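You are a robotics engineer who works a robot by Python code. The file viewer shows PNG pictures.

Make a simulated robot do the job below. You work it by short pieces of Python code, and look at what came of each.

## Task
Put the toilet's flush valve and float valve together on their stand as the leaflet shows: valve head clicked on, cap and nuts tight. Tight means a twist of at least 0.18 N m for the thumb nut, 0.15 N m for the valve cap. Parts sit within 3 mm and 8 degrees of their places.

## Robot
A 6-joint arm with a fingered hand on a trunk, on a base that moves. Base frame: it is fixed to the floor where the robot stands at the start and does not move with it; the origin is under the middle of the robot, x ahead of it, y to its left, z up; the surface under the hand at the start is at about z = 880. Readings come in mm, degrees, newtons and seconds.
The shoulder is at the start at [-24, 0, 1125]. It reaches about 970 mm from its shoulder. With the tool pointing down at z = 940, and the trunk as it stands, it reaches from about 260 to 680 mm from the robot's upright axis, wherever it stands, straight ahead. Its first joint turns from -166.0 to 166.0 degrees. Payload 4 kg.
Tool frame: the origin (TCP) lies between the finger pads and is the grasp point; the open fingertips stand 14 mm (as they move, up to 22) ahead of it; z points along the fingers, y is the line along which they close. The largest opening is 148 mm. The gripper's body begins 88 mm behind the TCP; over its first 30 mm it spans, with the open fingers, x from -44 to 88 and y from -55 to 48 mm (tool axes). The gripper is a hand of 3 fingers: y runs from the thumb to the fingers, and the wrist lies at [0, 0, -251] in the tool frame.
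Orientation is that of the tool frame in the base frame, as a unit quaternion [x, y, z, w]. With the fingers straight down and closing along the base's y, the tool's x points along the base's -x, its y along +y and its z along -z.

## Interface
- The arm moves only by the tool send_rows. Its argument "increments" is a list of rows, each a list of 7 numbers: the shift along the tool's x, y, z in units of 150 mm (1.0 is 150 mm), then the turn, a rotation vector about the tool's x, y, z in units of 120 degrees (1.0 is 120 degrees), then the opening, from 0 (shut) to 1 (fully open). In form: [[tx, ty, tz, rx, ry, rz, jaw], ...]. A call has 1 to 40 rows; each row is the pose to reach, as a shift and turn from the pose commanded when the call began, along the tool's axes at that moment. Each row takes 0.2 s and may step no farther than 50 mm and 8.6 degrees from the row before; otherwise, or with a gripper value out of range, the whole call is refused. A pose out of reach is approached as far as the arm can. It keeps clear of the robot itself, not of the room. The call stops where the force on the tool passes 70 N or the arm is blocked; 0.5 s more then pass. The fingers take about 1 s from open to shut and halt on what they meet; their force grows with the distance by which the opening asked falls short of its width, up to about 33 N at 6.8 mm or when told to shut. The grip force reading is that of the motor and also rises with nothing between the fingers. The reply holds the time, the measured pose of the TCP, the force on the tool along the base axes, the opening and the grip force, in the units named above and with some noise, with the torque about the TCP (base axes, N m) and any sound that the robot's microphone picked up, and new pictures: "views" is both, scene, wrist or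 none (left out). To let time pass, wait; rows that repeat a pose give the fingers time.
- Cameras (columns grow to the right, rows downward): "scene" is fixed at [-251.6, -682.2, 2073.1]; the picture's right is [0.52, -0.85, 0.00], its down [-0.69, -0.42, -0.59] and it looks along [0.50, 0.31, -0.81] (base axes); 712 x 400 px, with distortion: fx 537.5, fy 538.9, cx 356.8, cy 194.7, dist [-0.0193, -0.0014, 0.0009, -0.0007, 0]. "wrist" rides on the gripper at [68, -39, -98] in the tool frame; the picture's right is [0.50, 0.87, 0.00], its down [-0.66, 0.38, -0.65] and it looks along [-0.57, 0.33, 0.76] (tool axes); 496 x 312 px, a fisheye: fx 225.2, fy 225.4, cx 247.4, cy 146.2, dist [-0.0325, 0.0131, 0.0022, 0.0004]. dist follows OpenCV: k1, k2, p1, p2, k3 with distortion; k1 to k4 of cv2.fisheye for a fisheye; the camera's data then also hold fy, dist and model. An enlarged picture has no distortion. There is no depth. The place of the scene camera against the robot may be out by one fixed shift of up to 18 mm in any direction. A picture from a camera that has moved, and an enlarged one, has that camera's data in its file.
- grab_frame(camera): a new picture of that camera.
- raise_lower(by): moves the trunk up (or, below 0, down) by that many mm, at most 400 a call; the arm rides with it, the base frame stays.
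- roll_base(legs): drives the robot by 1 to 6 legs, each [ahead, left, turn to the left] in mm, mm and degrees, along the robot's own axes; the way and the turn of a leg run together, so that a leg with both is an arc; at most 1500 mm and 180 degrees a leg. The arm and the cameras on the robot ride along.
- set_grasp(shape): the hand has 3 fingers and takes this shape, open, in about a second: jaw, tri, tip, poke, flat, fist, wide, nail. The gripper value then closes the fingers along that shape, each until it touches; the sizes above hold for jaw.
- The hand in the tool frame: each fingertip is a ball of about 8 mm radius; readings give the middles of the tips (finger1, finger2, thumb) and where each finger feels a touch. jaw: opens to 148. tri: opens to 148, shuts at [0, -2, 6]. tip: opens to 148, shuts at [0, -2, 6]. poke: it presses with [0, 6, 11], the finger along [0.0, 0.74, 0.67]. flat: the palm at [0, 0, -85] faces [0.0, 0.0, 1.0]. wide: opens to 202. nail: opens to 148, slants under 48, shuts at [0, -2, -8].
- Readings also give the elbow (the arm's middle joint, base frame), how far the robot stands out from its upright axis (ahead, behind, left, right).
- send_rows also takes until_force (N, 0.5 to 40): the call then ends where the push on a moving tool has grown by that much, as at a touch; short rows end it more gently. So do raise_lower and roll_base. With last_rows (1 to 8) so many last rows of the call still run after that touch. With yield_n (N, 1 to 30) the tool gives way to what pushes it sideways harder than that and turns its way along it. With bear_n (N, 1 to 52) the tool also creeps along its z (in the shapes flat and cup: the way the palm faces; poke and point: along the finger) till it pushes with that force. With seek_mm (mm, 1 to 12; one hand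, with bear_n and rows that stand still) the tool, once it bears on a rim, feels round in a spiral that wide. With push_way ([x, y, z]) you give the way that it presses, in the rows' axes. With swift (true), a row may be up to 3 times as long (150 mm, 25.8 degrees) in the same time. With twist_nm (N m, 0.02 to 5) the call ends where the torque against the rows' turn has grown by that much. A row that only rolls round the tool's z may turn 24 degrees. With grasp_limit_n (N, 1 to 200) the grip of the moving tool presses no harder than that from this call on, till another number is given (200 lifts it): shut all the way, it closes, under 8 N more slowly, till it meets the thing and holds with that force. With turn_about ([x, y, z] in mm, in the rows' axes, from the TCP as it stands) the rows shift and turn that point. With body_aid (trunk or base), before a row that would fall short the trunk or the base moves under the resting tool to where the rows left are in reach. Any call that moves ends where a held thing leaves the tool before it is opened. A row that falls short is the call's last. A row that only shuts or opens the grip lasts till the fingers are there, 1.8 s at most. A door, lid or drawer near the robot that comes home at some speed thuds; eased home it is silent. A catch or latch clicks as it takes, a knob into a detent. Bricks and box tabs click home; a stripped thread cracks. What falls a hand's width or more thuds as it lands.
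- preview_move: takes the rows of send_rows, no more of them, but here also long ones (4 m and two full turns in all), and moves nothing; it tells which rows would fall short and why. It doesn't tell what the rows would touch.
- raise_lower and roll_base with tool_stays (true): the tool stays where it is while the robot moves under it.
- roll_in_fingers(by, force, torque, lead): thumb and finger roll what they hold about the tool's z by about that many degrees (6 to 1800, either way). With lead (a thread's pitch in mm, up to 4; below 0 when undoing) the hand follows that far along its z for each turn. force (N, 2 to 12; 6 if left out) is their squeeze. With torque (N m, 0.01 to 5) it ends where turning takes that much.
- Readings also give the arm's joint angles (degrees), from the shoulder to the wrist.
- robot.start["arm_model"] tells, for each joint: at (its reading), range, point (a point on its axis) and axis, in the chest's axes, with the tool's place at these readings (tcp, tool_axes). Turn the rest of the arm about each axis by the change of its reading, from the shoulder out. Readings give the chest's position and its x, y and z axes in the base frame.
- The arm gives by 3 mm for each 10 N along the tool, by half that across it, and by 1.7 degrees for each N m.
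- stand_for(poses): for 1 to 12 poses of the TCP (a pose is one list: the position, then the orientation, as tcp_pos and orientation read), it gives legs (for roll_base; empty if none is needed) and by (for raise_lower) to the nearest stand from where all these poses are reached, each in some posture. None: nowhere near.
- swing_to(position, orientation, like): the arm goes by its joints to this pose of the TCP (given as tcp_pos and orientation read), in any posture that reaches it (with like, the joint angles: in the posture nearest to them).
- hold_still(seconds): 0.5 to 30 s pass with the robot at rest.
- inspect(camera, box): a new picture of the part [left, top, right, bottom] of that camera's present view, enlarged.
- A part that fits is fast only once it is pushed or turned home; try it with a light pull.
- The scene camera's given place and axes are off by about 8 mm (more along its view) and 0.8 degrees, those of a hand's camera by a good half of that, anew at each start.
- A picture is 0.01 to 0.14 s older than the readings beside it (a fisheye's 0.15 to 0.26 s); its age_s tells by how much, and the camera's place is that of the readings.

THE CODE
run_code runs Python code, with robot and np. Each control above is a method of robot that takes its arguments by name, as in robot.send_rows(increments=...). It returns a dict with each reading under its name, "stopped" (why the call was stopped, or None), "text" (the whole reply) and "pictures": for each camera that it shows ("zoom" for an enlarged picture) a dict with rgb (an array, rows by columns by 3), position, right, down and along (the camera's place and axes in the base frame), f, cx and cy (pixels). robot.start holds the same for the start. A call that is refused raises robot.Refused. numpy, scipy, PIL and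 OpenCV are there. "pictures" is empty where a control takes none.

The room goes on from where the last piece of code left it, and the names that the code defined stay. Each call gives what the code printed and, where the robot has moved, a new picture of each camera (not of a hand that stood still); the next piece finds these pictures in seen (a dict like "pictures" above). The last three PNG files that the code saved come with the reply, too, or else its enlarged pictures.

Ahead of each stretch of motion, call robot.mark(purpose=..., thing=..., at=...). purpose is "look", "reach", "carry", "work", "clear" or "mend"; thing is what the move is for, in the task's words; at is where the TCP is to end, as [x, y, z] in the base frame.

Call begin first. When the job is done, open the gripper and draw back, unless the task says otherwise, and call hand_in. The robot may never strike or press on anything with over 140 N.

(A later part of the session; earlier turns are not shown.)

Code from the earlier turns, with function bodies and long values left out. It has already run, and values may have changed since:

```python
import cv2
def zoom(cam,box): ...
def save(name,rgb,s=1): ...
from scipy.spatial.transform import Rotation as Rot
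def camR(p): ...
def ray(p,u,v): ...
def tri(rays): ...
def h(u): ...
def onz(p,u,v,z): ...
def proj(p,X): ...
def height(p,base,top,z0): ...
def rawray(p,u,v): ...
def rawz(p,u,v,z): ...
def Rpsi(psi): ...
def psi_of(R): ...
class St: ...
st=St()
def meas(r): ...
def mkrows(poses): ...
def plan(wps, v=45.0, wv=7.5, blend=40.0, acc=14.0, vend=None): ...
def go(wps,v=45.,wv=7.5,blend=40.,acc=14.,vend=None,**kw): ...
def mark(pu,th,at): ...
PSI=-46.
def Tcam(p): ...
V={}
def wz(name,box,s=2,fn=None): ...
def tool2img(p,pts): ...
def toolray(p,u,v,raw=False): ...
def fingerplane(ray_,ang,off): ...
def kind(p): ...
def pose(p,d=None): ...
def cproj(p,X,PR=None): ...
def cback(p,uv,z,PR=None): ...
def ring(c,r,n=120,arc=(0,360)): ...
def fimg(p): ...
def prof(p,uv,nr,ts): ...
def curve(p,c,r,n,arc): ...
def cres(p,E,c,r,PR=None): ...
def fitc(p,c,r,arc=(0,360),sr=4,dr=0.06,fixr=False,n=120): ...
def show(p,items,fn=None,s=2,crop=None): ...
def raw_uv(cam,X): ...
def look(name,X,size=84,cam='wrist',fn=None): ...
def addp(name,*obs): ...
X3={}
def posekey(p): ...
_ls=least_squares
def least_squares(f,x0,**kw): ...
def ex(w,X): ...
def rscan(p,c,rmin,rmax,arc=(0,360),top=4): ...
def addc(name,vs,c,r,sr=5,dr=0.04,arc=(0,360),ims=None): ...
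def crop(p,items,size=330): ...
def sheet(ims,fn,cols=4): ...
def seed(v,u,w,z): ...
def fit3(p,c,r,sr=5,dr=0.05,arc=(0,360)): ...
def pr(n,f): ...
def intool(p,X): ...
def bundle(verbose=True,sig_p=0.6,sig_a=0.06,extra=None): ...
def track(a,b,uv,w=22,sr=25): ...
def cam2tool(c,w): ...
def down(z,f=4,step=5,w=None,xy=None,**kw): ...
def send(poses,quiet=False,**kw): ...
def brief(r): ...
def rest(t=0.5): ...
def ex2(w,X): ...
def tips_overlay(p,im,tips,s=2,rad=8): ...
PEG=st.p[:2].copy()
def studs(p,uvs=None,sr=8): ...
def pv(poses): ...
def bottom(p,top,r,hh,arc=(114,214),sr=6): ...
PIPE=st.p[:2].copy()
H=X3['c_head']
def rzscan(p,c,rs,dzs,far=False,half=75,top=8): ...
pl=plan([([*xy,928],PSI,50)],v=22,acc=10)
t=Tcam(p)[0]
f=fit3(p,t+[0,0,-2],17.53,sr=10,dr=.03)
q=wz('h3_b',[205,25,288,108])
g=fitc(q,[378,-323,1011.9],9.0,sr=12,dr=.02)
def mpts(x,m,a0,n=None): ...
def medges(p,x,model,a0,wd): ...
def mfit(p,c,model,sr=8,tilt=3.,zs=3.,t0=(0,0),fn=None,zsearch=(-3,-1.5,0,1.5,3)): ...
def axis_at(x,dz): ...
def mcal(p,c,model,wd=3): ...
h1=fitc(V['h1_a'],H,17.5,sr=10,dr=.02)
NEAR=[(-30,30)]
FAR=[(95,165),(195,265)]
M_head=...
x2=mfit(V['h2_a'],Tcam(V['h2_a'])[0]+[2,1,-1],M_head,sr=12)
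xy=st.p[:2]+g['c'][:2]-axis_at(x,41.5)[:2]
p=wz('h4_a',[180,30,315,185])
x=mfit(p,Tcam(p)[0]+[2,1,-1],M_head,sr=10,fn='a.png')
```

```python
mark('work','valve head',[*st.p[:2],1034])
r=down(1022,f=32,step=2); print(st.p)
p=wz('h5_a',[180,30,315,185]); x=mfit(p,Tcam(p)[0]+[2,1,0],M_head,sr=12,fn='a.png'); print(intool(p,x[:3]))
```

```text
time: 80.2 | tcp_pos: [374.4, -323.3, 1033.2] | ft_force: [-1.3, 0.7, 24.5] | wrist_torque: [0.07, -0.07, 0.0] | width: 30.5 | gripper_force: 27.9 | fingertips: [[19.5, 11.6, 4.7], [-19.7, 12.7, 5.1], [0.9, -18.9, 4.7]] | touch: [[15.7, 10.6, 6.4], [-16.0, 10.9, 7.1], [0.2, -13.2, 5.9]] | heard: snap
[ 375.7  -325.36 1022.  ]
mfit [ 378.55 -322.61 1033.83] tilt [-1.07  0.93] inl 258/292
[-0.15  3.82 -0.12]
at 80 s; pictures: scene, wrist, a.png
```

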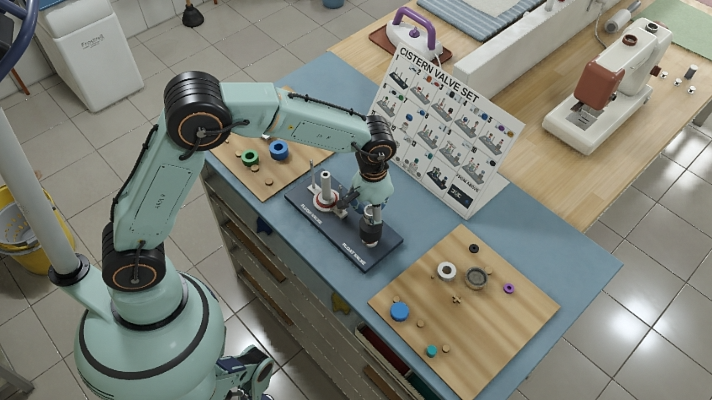

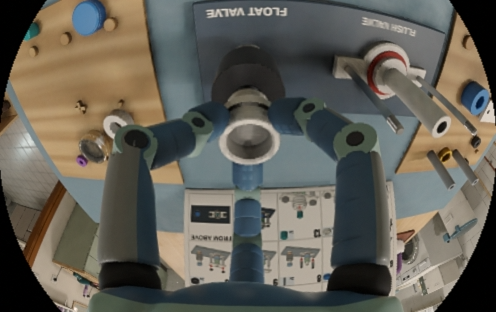

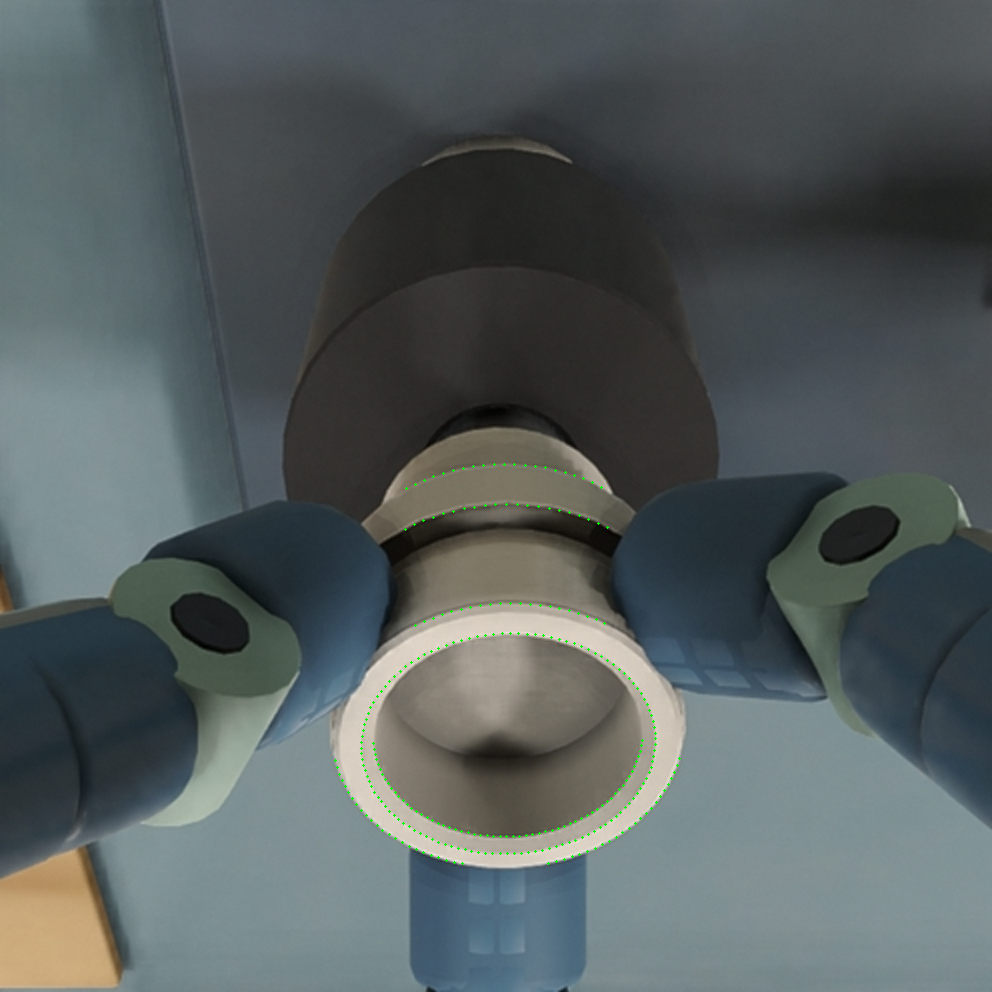

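```python
r=send([(np.r_[st.p[:2],z_],st.R,0) for z_ in (1027,1032,1035,1036.5,1036.5)])
p=wz('h6_a',[180,30,315,185]); x=mfit(p,Tcam(p)[0]+[2,1,0],M_head,sr=12); print(intool(p,x[:3]))
```

```text
time: 81.4 | tcp_pos: [375.7, -323.4, 1036.4] | ft_force: [-1.2, -0.3, -5.5] | wrist_torque: [-0.03, 0.0, -0.05] | width: 30.1 | gripper_force: 27.9 | fingertips: [[19.5, 11.6, 4.7], [-19.7, 12.7, 5.1], [0.9, -18.9, 4.7]] | touch: [[16.2, 8.7, 5.8], [-16.2, 10.8, 4.7], [-0.7, -14.6, 4.6]]
mfit [ 379.19 -322.05 1033.96] tilt [-0.75  0.86] inl 251/292
[-0.03  3.65  0.95]
at 81 s; pictures: scene, wrist, 217_zoom.png
```

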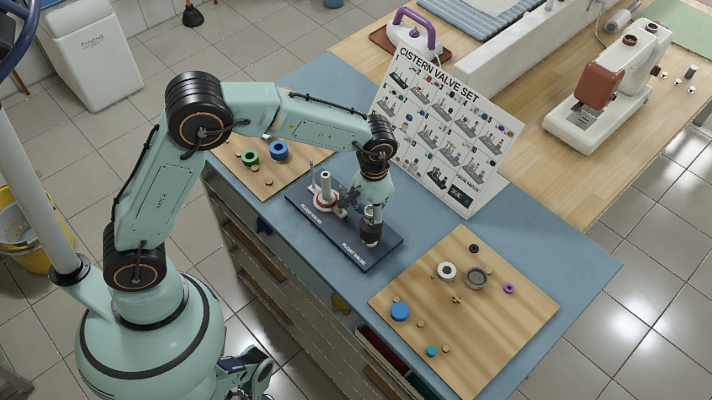

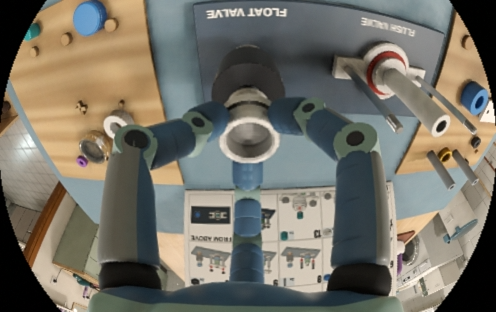

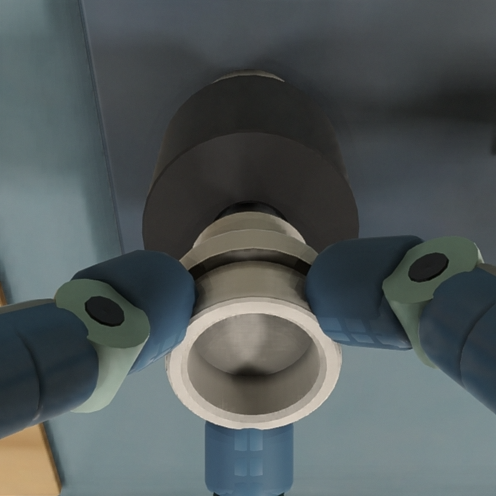

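```python
z=look('S_b',[490,48,910],60,cam='scene'); B=fitc(z,[490,50,915],27,sr=14,dr=.08); pr('blue',B); show(z,[B],'b.png'); B=B['c']
mark('clear','valve head',[*st.p[:2],1070])
r=send([(np.r_[st.p[:2],1034.5],st.R,52)],quiet=True)
mark('reach','blue float',[B[0],B[1],912])
r=go([([*st.p[:2],1078],PSI,56),([460,-40,1068],PSI,76),([B[0],B[1],1010],PSI,76),([B[0],B[1],955],PSI,76)],blend=[18,60,30])
rest()
p=wz('b1_a',[175,25,320,170]); t=Tcam(p)[0]; print(t)
f=fitc(p,B,27,sr=14,dr=.06); pr('blue',f); print(rscan(p,f['c'],8,30)); show(p,[f],'a.png')
look('S_h',[377,-323,1000],60,cam='scene',fn='c.png')
```

```text
blue [497.43  55.09 915.  ] r 26.41 n 113 rms 0.28
time: 85.4 | tcp_pos: [495.1, 58.3, 954.8] | ft_force: [0.4, 0.1, 0.9] | wrist_torque: [-0.01, -0.02, 0.02] | width: 75.5 | gripper_force: 0.0 | fingertips: [[38.9, 21.9, 4.5], [-38.9, 22.9, 5.6], [-0.1, -45.0, 5.3]]
time: 85.9 | tcp_pos: [495.1, 58.1, 955.2] | ft_force: [0.2, -0.1, 0.4] | mean force: [0.0, 0.72, -0.04] | wrist_torque: [0.02, 0.01, 0.03] | width: 75.5 | gripper_force: 0.1 | fingertips: [[38.9, 21.9, 4.5], [-38.9, 22.9, 5.6], [-0.1, -45.0, 5.3]]
[497.34  57.42 955.33]
blue [498.64  55.4  915.  ] r 26.61 n 104 rms 0.33
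[(8.6, 2.8), (12.6, 16.0), (14.2, 15.3), (26.65, 23.5)]
at 86 s; pictures: scene, wrist, b.png, a.png, c.png
```

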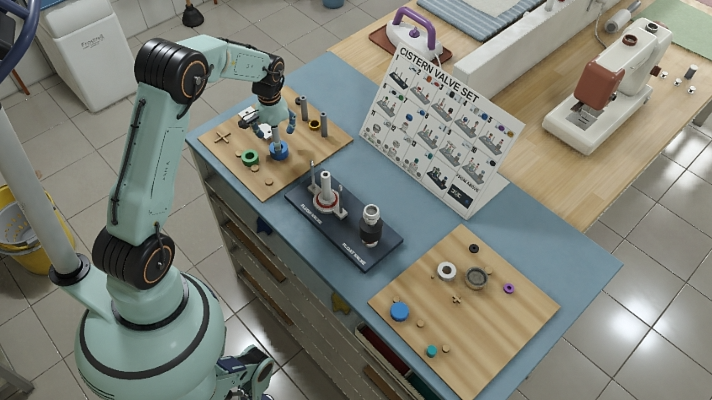

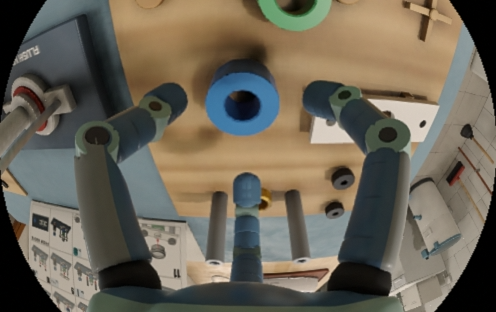

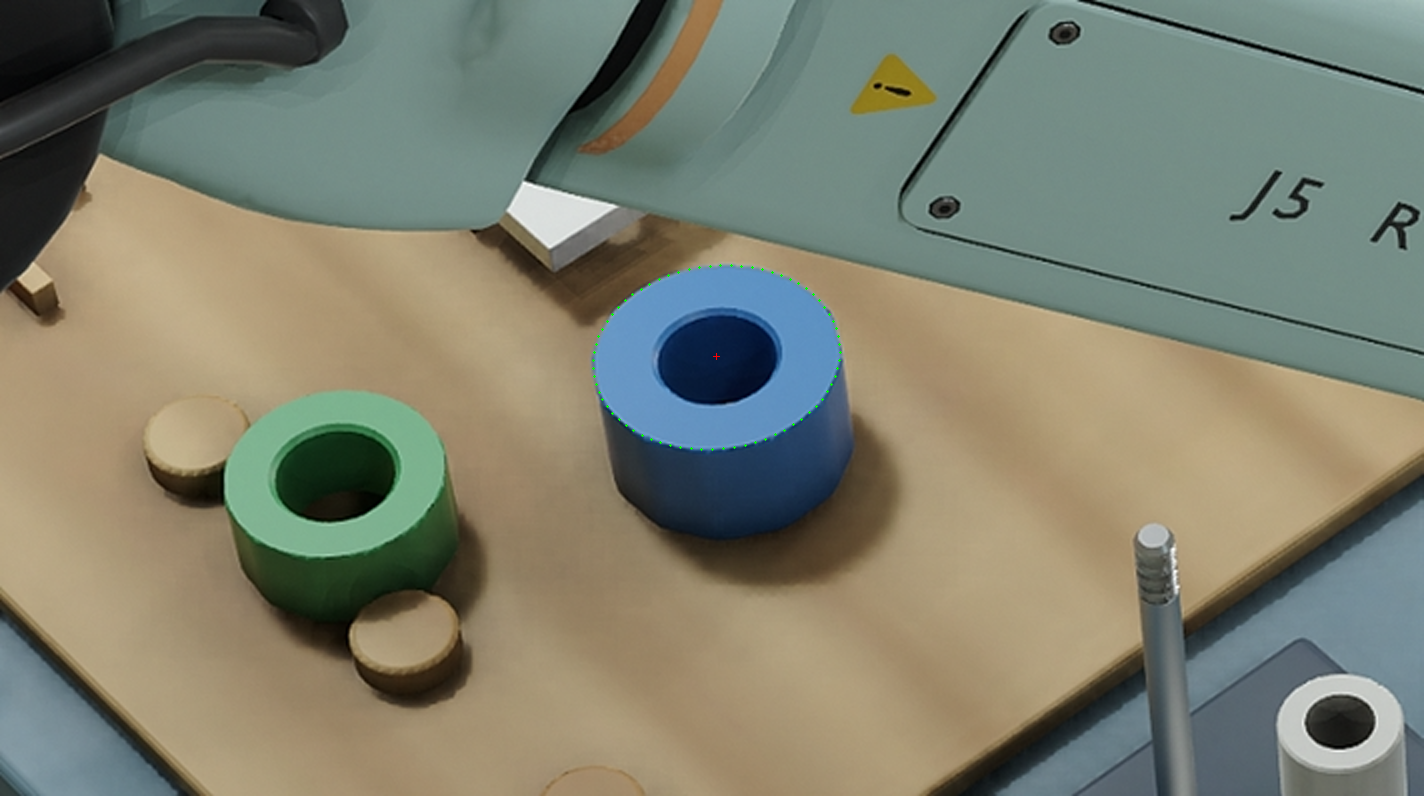

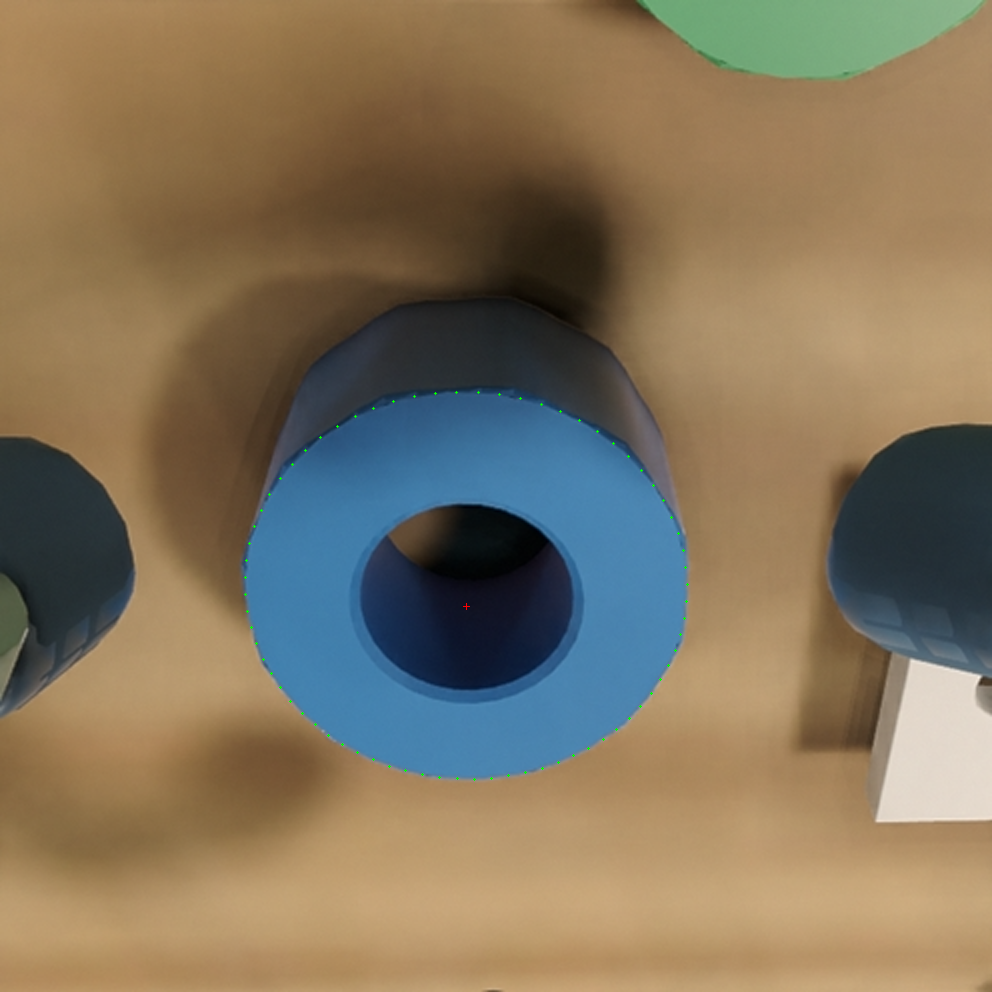

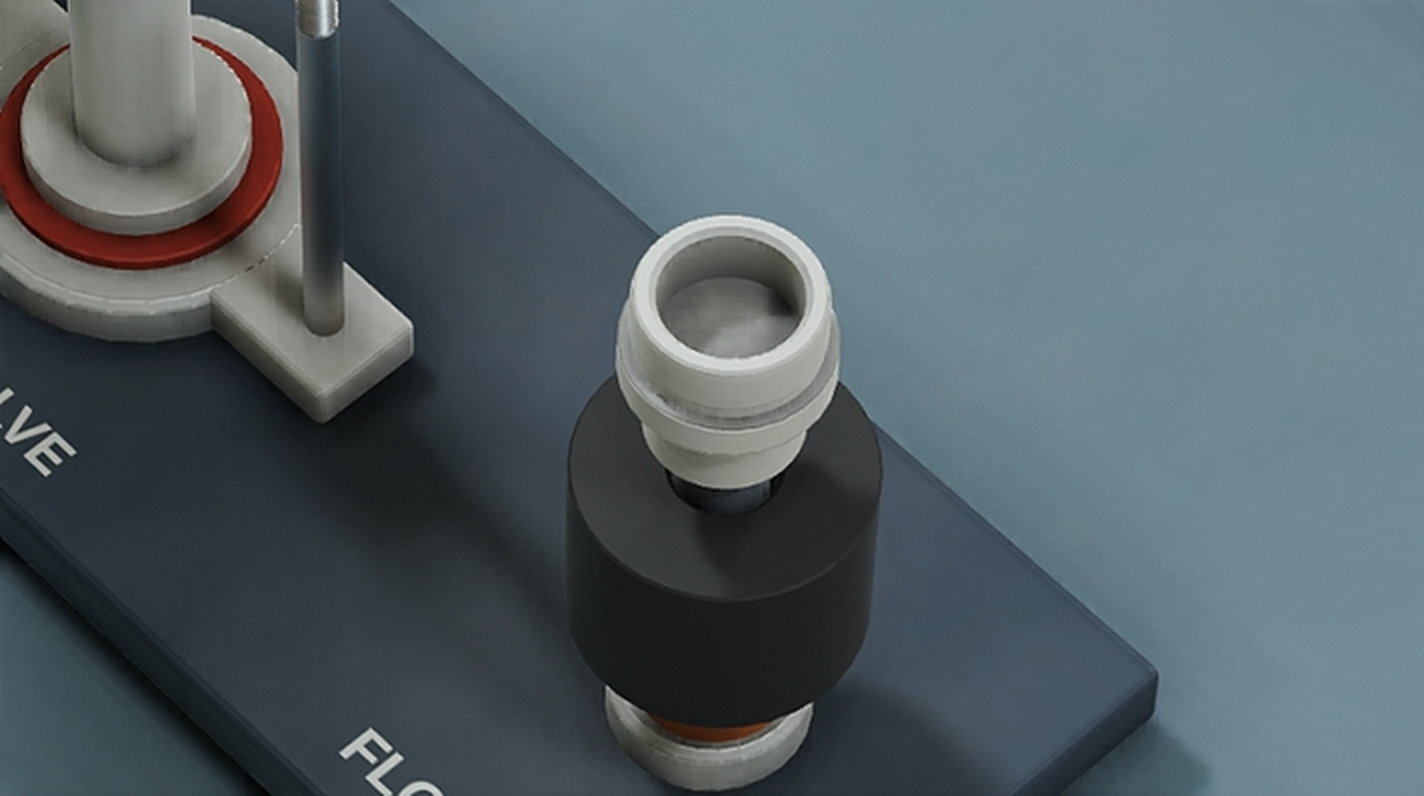

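```python
wz('b1_y',[195,170,360,280])
b1=fitc(p,f['c']+[0,0,.5],14.2,sr=2,dr=.02); pr('ch',b1)
M_blue=mcal(p,b1['c'],[(14.2,0,[(0,357)]),(12.6,1.5,[(100,260)]),(26.6,0.5,NEAR+FAR),(26.6,30,NEAR)])
xy=st.p[:2]+b1['c'][:2]-t[:2]
pl=plan([([*xy,913],PSI,70)],v=22,acc=10)
r=send(pl+[(pl[-1][0],pl[-1][1],0)],grasp_limit_n=15)
mark('carry','blue float',[*PEG,946])
r=go([([*xy,1010],PSI,0),([465,-30,1085],PSI,0),([419.8,-163.8,1085],PSI,0)],blend=[40,50])
rest()
p=wz('b2_a',[165,30,330,195]); t=Tcam(p)[0]; print(t)
x=mfit(p,t+[0,0,2],M_blue,sr=14,fn='a.png'); print(intool(p,x[:3]),axis_at(x,30))
q=wz('b2_b',[205,25,288,108],fn='b.png')
```

```text
ch [498.82  55.48 915.5 ] r 13.78 n 74 rms 0.36
[(np.float64(13.83), 0), (np.float64(12.74), 1.5), (np.float64(26.63), 0.5), (np.float64(26.83), 30)]
time: 88.4 | tcp_pos: [498.5, 55.4, 915.7] | ft_force: [0.1, -0.3, 0.1] | wrist_torque: [0.02, -0.01, -0.03] | width: 50.3 | gripper_force: 13.4 | fingertips: [[28.8, 17.7, 5.7], [-27.2, 15.8, 5.6], [0.3, -34.1, 6.2]] | touch: [[23.3, 13.6, 7.1], [-21.3, 12.9, 7.1], [2.2, -27.4, 5.1]]
time: 90.9 | tcp_pos: [420.3, -162.6, 1088.3] | ft_force: [1.0, -0.6, -1.1] | wrist_torque: [-0.01, 0.0, -0.01] | width: 48.3 | gripper_force: 14.8 | fingertips: [[26.3, 15.6, 5.3], [-24.4, 15.1, 4.7], [-0.2, -32.2, 6.1]] | touch: [[22.9, 13.1, 5.2], [-20.6, 11.7, 5.4], [1.6, -26.8, 5.4]]
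time: 91.4 | tcp_pos: [420.3, -162.7, 1088.0] | ft_force: [-0.2, 0.0, -0.3] | mean force: [-0.04, -0.04, -0.26] | wrist_torque: [0.0, -0.01, 0.04] | width: 48.3 | gripper_force: 15.2 | fingertips: [[26.3, 15.6, 5.3], [-24.4, 15.1, 4.7], [-0.2, -32.2, 6.1]] | touch: [[25.0, 12.9, 5.0], [-21.5, 11.7, 5.2], [0.6, -27.0, 6.2]]
[ 420.32 -164.33 1087.62]
mfit [ 419.47 -162.82 1089.93] tilt [-0.03 -0.96] inl 184/264
[ 1.68  0.45 -2.3 ] [ 419.98 -162.83 1059.93]
at 91 s; pictures: scene, wrist, a.png, b.png
```

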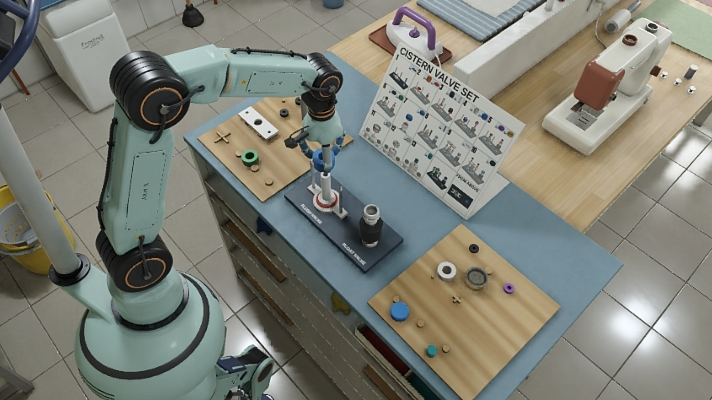

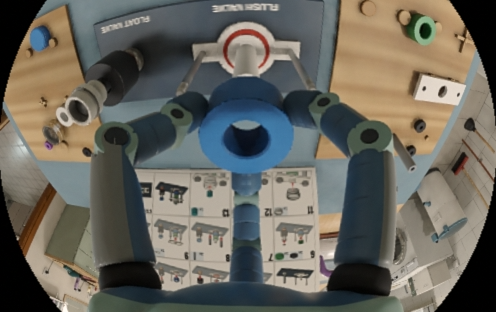

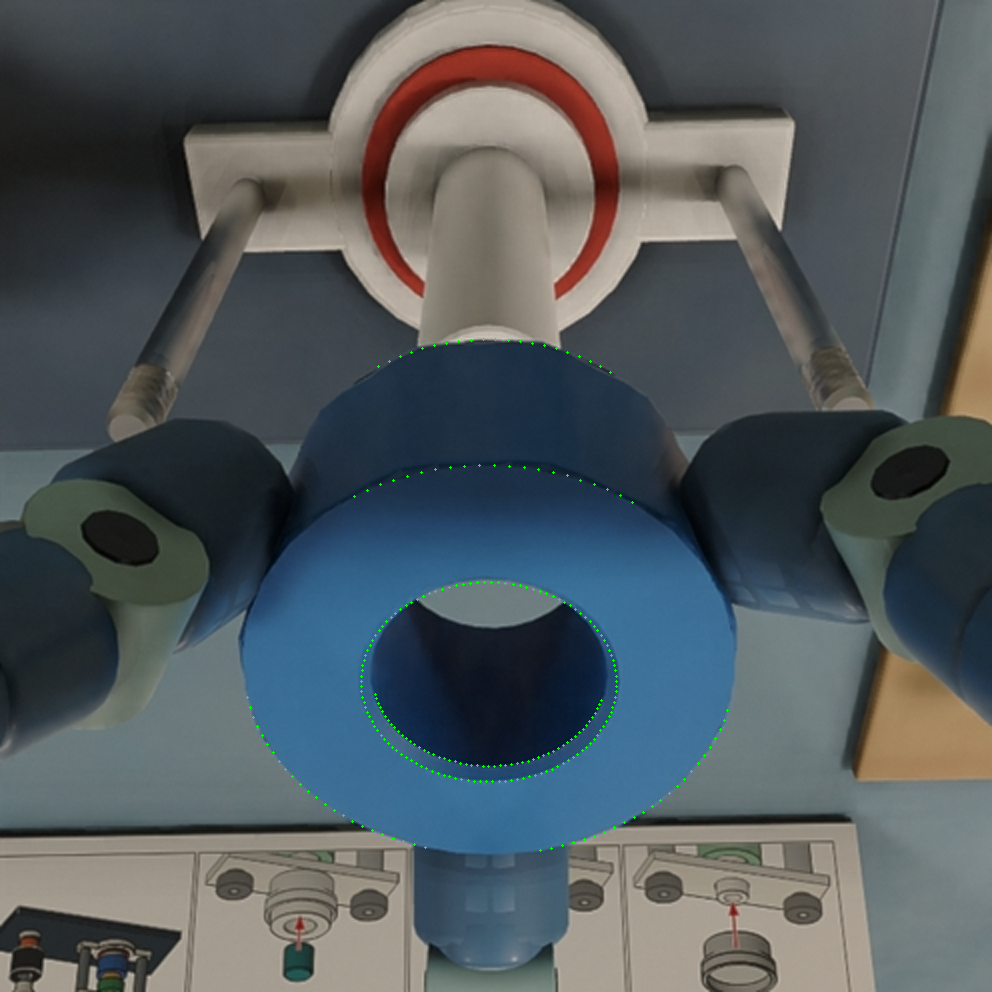

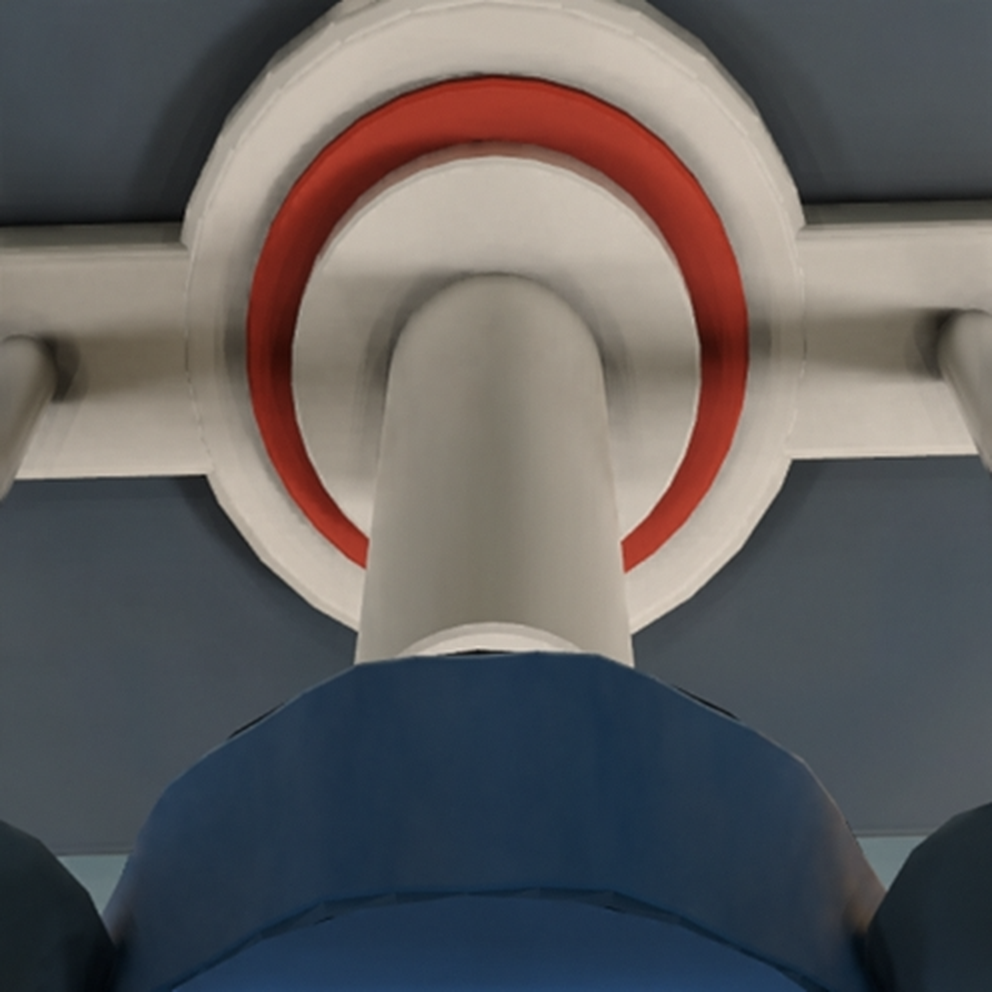

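```python
for z_ in (1014,1016,1018):
    g=fitc(V['S_t'],[420.2,-163.7,z_],6.6,sr=6,dr=.02); print(z_,g['c'])
q=V['b2_b']
g=fitc(q,[420,-163.7,918.5],23.25,sr=10,dr=.01); pr('flange',g)
for z_ in (1015,1016,1017): print(z_,seed('b2_b',492,622,z_)+[11.9*.961,-11.9*.276,0])
show(q,[g],'a.png')
```

```text
1014 [ 421.91 -161.61 1014.  ]
1016 [ 420.62 -162.57 1016.  ]
1018 [ 419.33 -163.52 1018.  ]
flange [ 421.62 -163.88  918.5 ] r 23.28 n 86 rms 0.25
1015 [ 421.58 -163.74 1015.  ]
1016 [ 421.18 -163.61 1016.  ]
1017 [ 420.79 -163.49 1017.  ]
at 91 s; pictures: a.png
```

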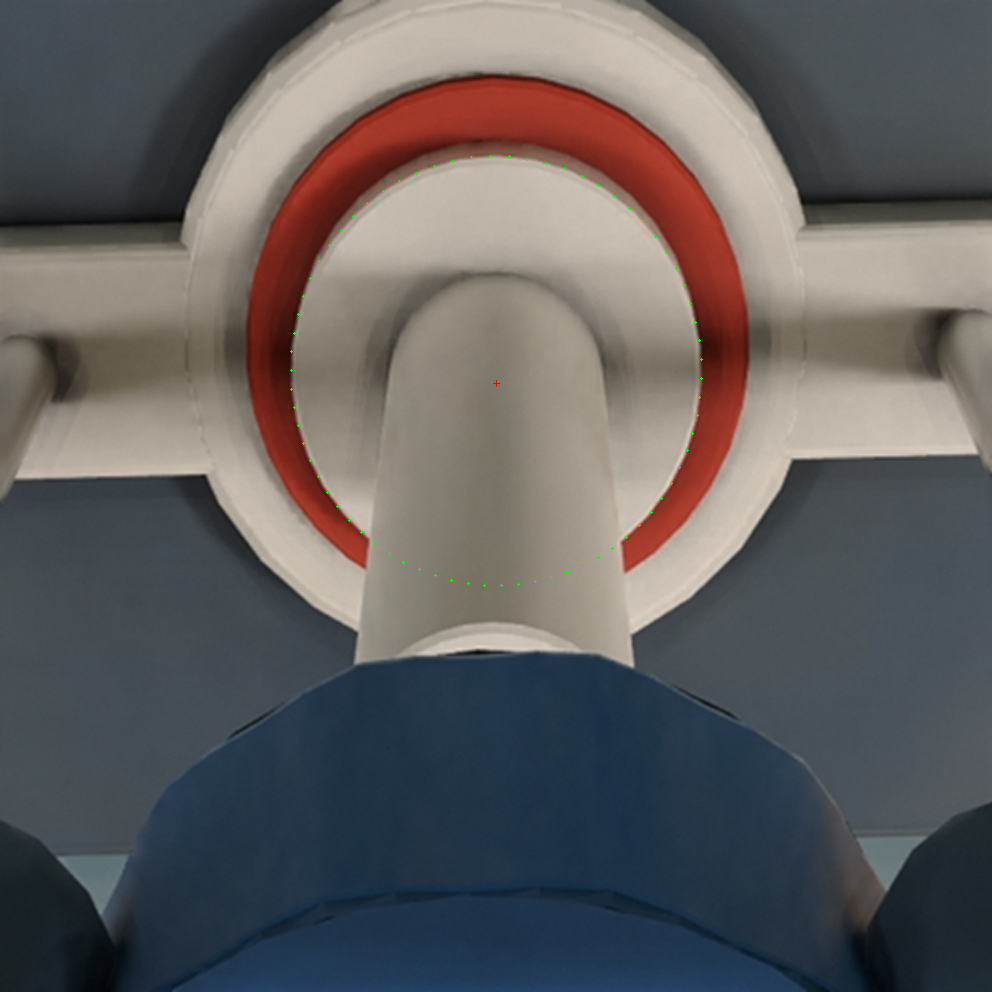

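```python
xy=st.p[:2]+[1.4,-0.9]
r=go([([*xy,1050],PSI,0)],v=20,acc=10)
r=down(940,f=5,step=5); print(st.p)
p=wz('b3_a',[165,30,330,195],fn='a.png')
```

```text
time: 92.3 | tcp_pos: [420.0, -164.4, 1051.8] | ft_force: [0.5, 0.3, 0.1] | wrist_torque: [0.01, -0.02, -0.01] | width: 48.3 | gripper_force: 15.5 | fingertips: [[26.3, 15.6, 5.3], [-24.4, 15.1, 4.7], [-0.2, -32.2, 6.1]] | touch: [[24.3, 12.7, 4.9], [-20.9, 11.5, 5.6], [0.9, -26.9, 6.2]]
time: 97.3 | tcp_pos: [420.8, -164.0, 950.6] | ft_force: [-0.7, -0.4, 0.9] | wrist_torque: [0.0, -0.04, 0.01] | width: 49.3 | gripper_force: 14.5 | fingertips: [[27.6, 15.6, 4.6], [-24.4, 15.1, 4.7], [-0.1, -32.0, 5.1]] | touch: [[24.1, 13.1, 5.0], [-21.0, 11.7, 4.6], [0.6, -27.2, 5.3]] | stopped in row 22: the force on the tool changed by as much as was asked; the commanded pose now lies on the row's line, as far along as the tool got
[ 421.2 -164.7  950.6]
at 97 s; pictures: scene, wrist, a.png
```

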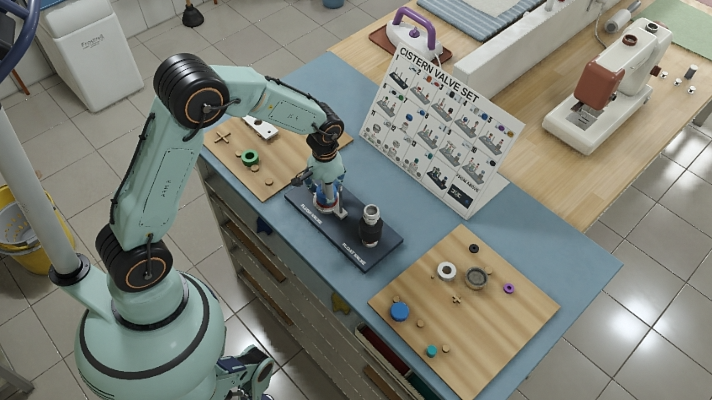

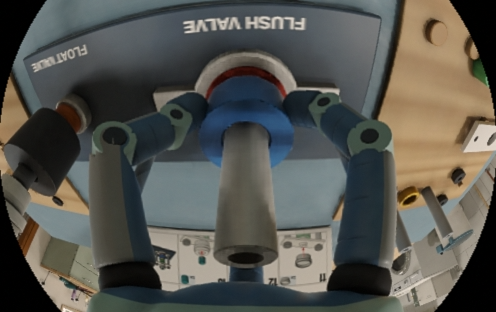

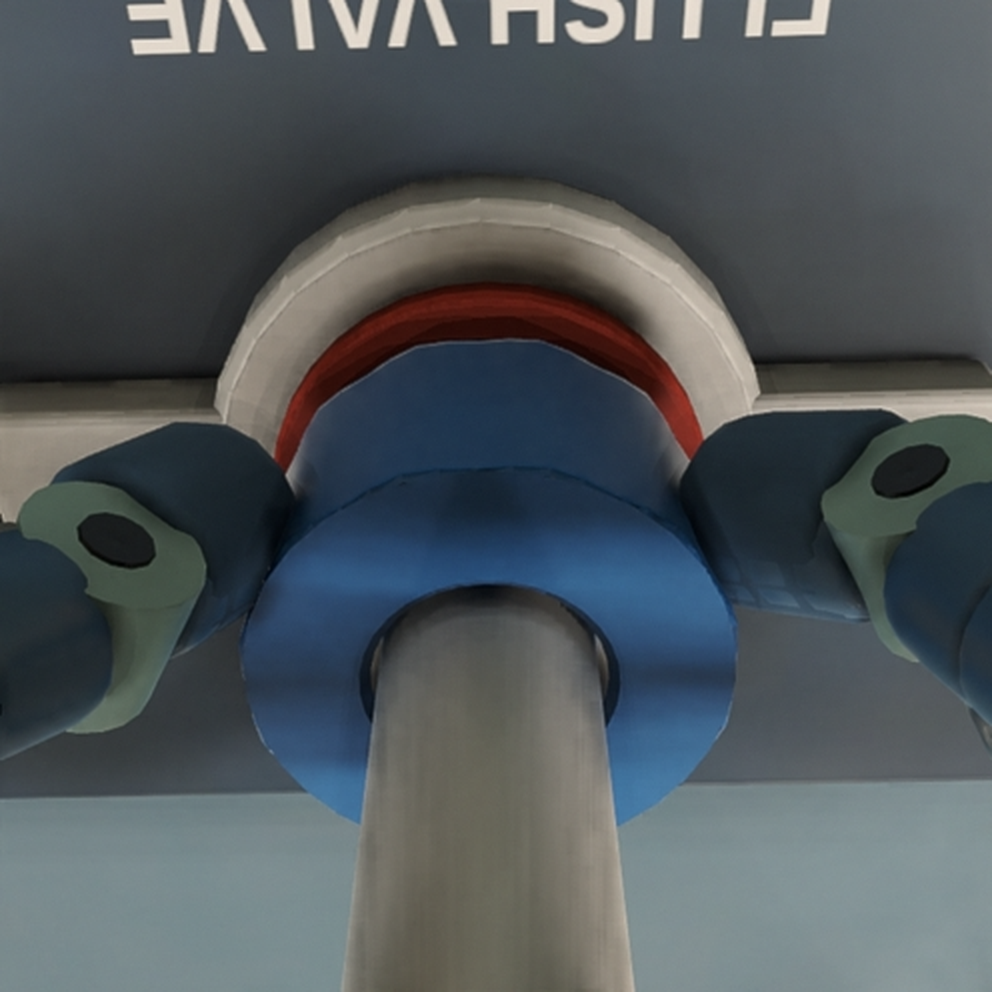

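```python
PEG=np.array([420.2,-163.8])
U=np.array([np.cos(np.radians(-15.2)),np.sin(np.radians(-15.2))]); Y=X3['c_yellow']
mark('clear','blue float',[*st.p[:2],1058])
r=send([(st.p,st.R,66)],quiet=True)
yxy=Y[:2]-6*U
mark('reach','yellow ring',[*yxy,903])
r=go([([*st.p[:2],1066],PSI,62),([570,-30,1062],-45,54),([*yxy,1040],-45,54),([*yxy,1002],-45,54)],blend=[20,50,25])
rest()
p=wz('y1_a',[120,10,375,170]); t=Tcam(p)[0]; print(t)
q=wz('y1_b',[205,25,288,108]); f=fitc(q,Y,17.95,sr=14,dr=.02); pr('yellow',f); print(rscan(q,f['c'],10,20)); show(q,[f],'b.png')
show(p,[f,(X3['sp1'],10),(X3['sp2'],10),(np.r_[X3['sp1'][:2],885],10),(np.r_[X3['sp2'][:2],885],10)],'a.png')
print(rscan(V['S_l4'],X3['sp1'],3,12),rscan(V['S_l4'],X3['sp2'],3,12))
look('S_bl',[420,-164,960],60,cam='scene',fn='c.png')
```

```text
time: 101.1 | tcp_pos: [633.4, 31.4, 999.4] | ft_force: [-0.6, -0.1, 0.0] | wrist_torque: [0.01, 0.01, 0.0] | width: 55.6 | gripper_force: 0.0 | fingertips: [[31.2, 17.8, 5.5], [-30.0, 18.0, 5.2], [-0.5, -34.4, 6.4]]
time: 101.6 | tcp_pos: [633.1, 31.9, 1000.3] | ft_force: [-0.4, 0.5, -0.3] | mean force: [-0.04, 0.16, 0.05] | wrist_torque: [0.01, -0.01, 0.0] | width: 55.6 | gripper_force: 0.1 | fingertips: [[31.2, 17.8, 5.5], [-30.0, 18.0, 5.2], [-0.5, -34.4, 6.4]]
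[ 632.61   31.69 1000.19]
yellow [638.88  29.69 899.77] r 17.97 n 111 rms 0.24
[(12.8, 24.6), (14.3, 10.1), (17.3, 10.3), (18.0, 20.2)]
[(4.15, 20.1), (5.6, 21.4), (9.85, 16.8)] [(4.15, 19.7), (4.55, 21.0), (5.75, 20.6), (9.8, 15.9)]
at 102 s; pictures: scene, wrist, b.png, a.png, c.png
```

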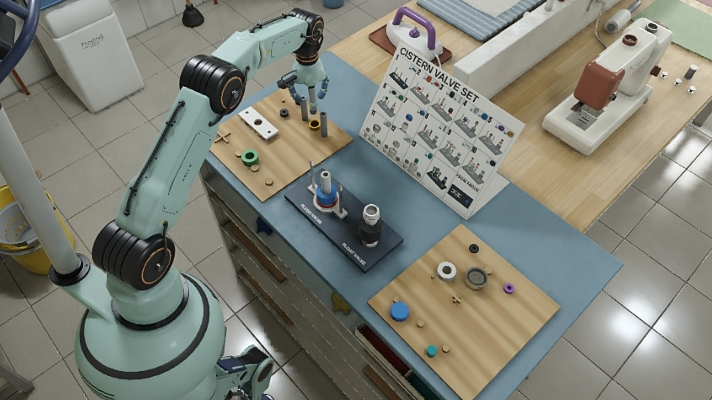

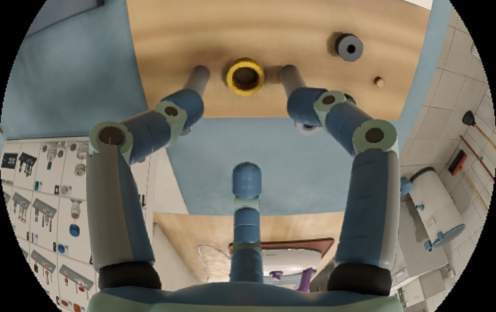

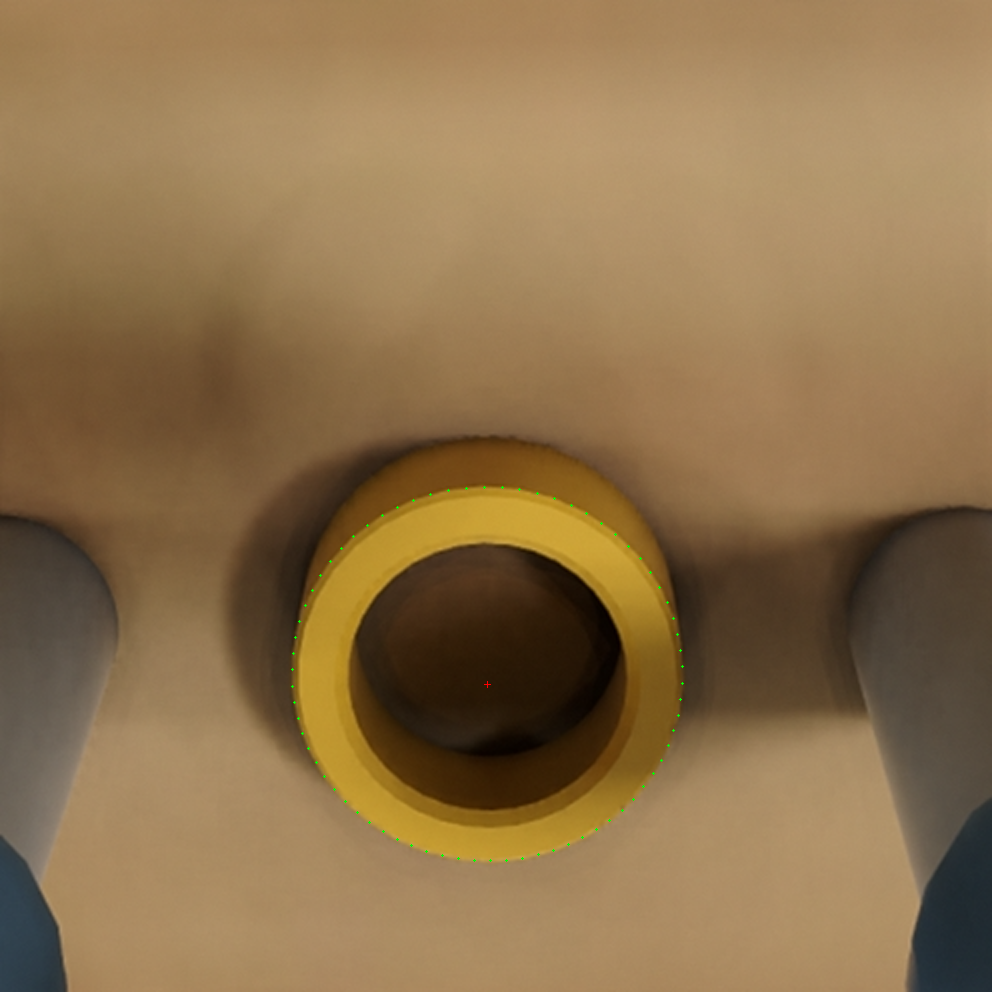

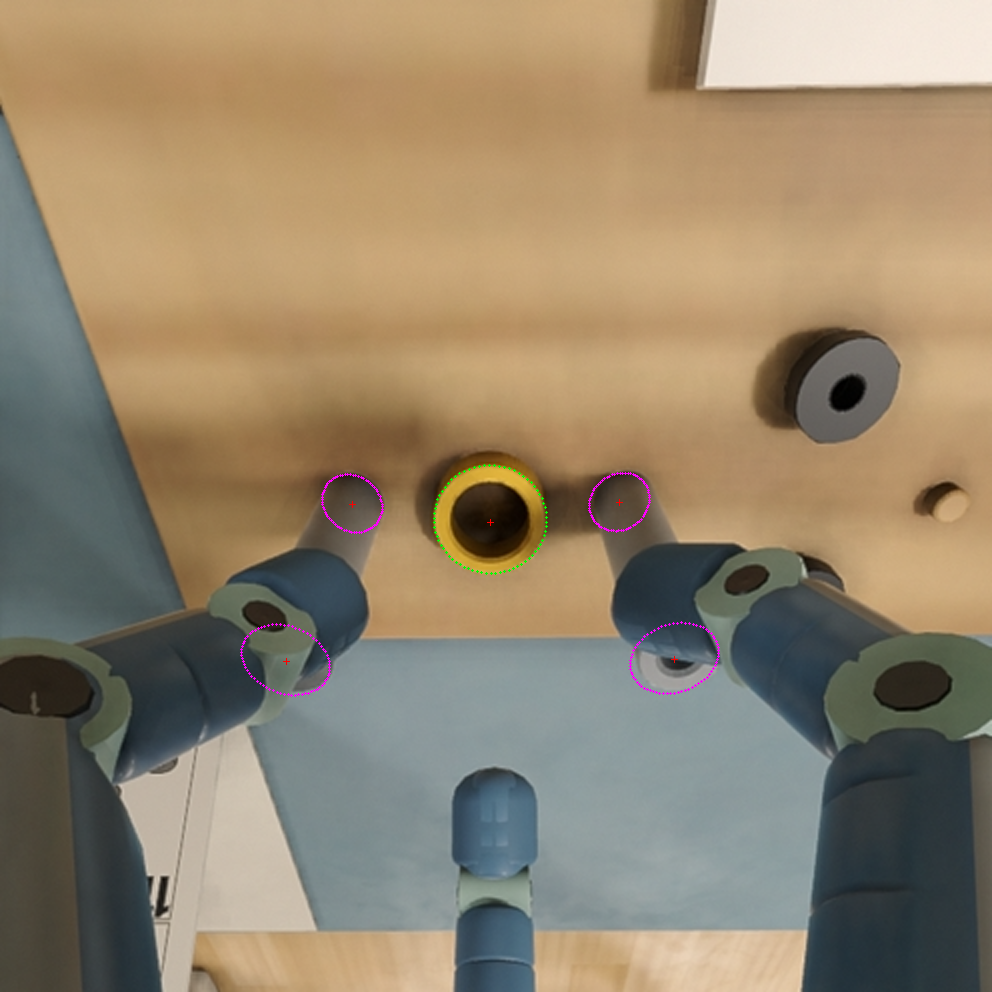

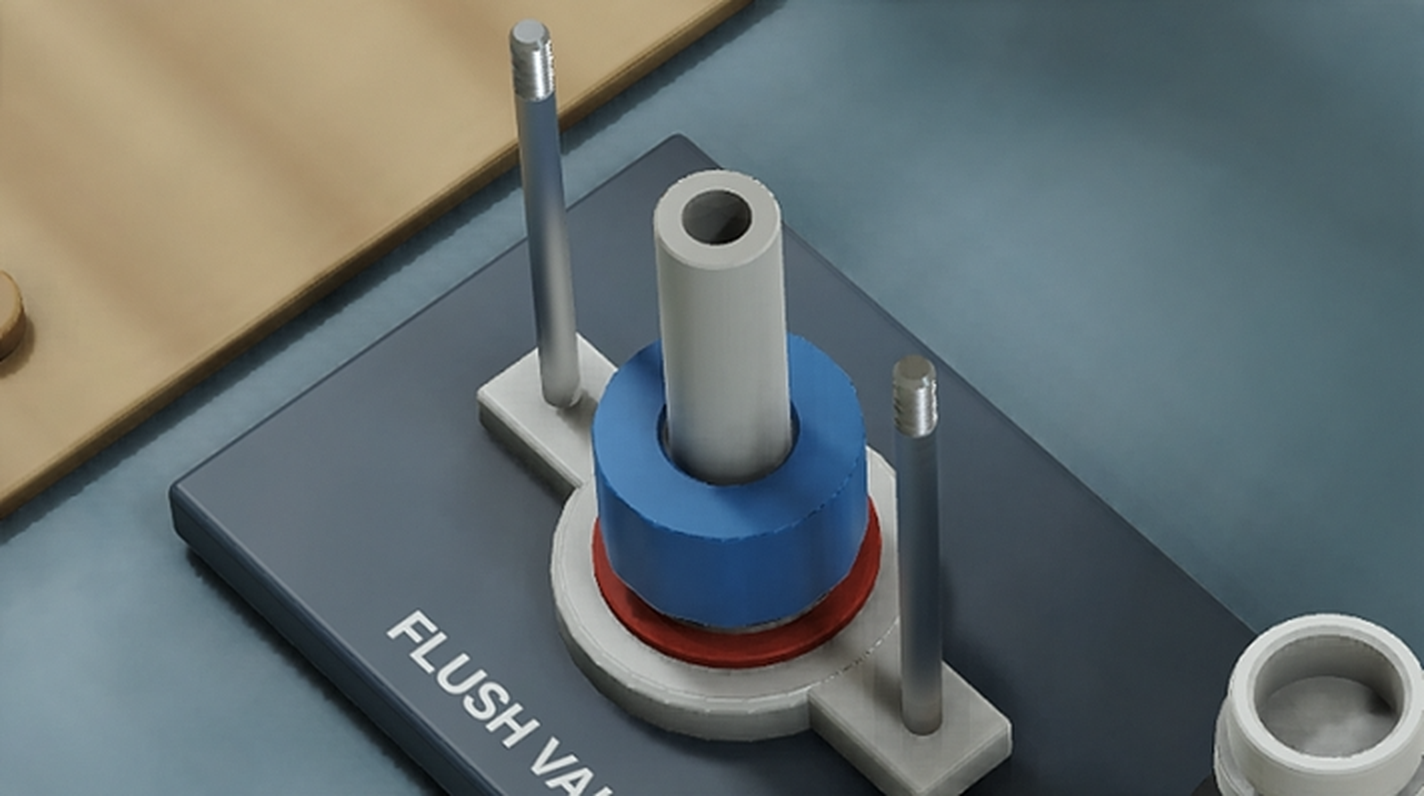

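```python
M_yel=mcal(q,f['c'],[(17.97,0,NEAR+FAR),(14.3,-0.7,[(60,300)]),(12.8,0.8,[(100,260)]),(18,13.5,NEAR)])
for nm,bx in (('y1_n',[310,10,393,93]),): wz(nm,bx)
xy=st.p[:2]+1.5*U
r=go([([*xy,912],-45,58)],v=18,acc=8)
r=down(905,f=3,step=4)
p=wz('y2_a',[165,50,330,215],fn='a.png'); print(Tcam(p)[0])
```

```text
[(np.float64(17.98), 0), (np.float64(14.06), -0.7), (np.float64(12.94), 0.8), (np.float64(17.82), 13.5)]
time: 103.5 | tcp_pos: [633.4, 30.9, 910.2] | ft_force: [0.3, 0.5, -0.9] | wrist_torque: [0.0, -0.02, 0.02] | width: 58.7 | gripper_force: 0.0 | fingertips: [[31.5, 19.4, 6.1], [-32.2, 18.8, 6.1], [0.7, -36.7, 6.6]]
time: 104.2 | tcp_pos: [634.9, 32.2, 903.8] | ft_force: [-0.1, 0.2, 0.2] | wrist_torque: [0.03, 0.03, 0.02] | width: 58.7 | gripper_force: 0.1 | fingertips: [[31.5, 19.4, 6.1], [-32.2, 18.8, 6.1], [0.7, -36.7, 6.6]]
[634.64  30.46 904.58]
at 104 s; pictures: scene, wrist, a.png
```

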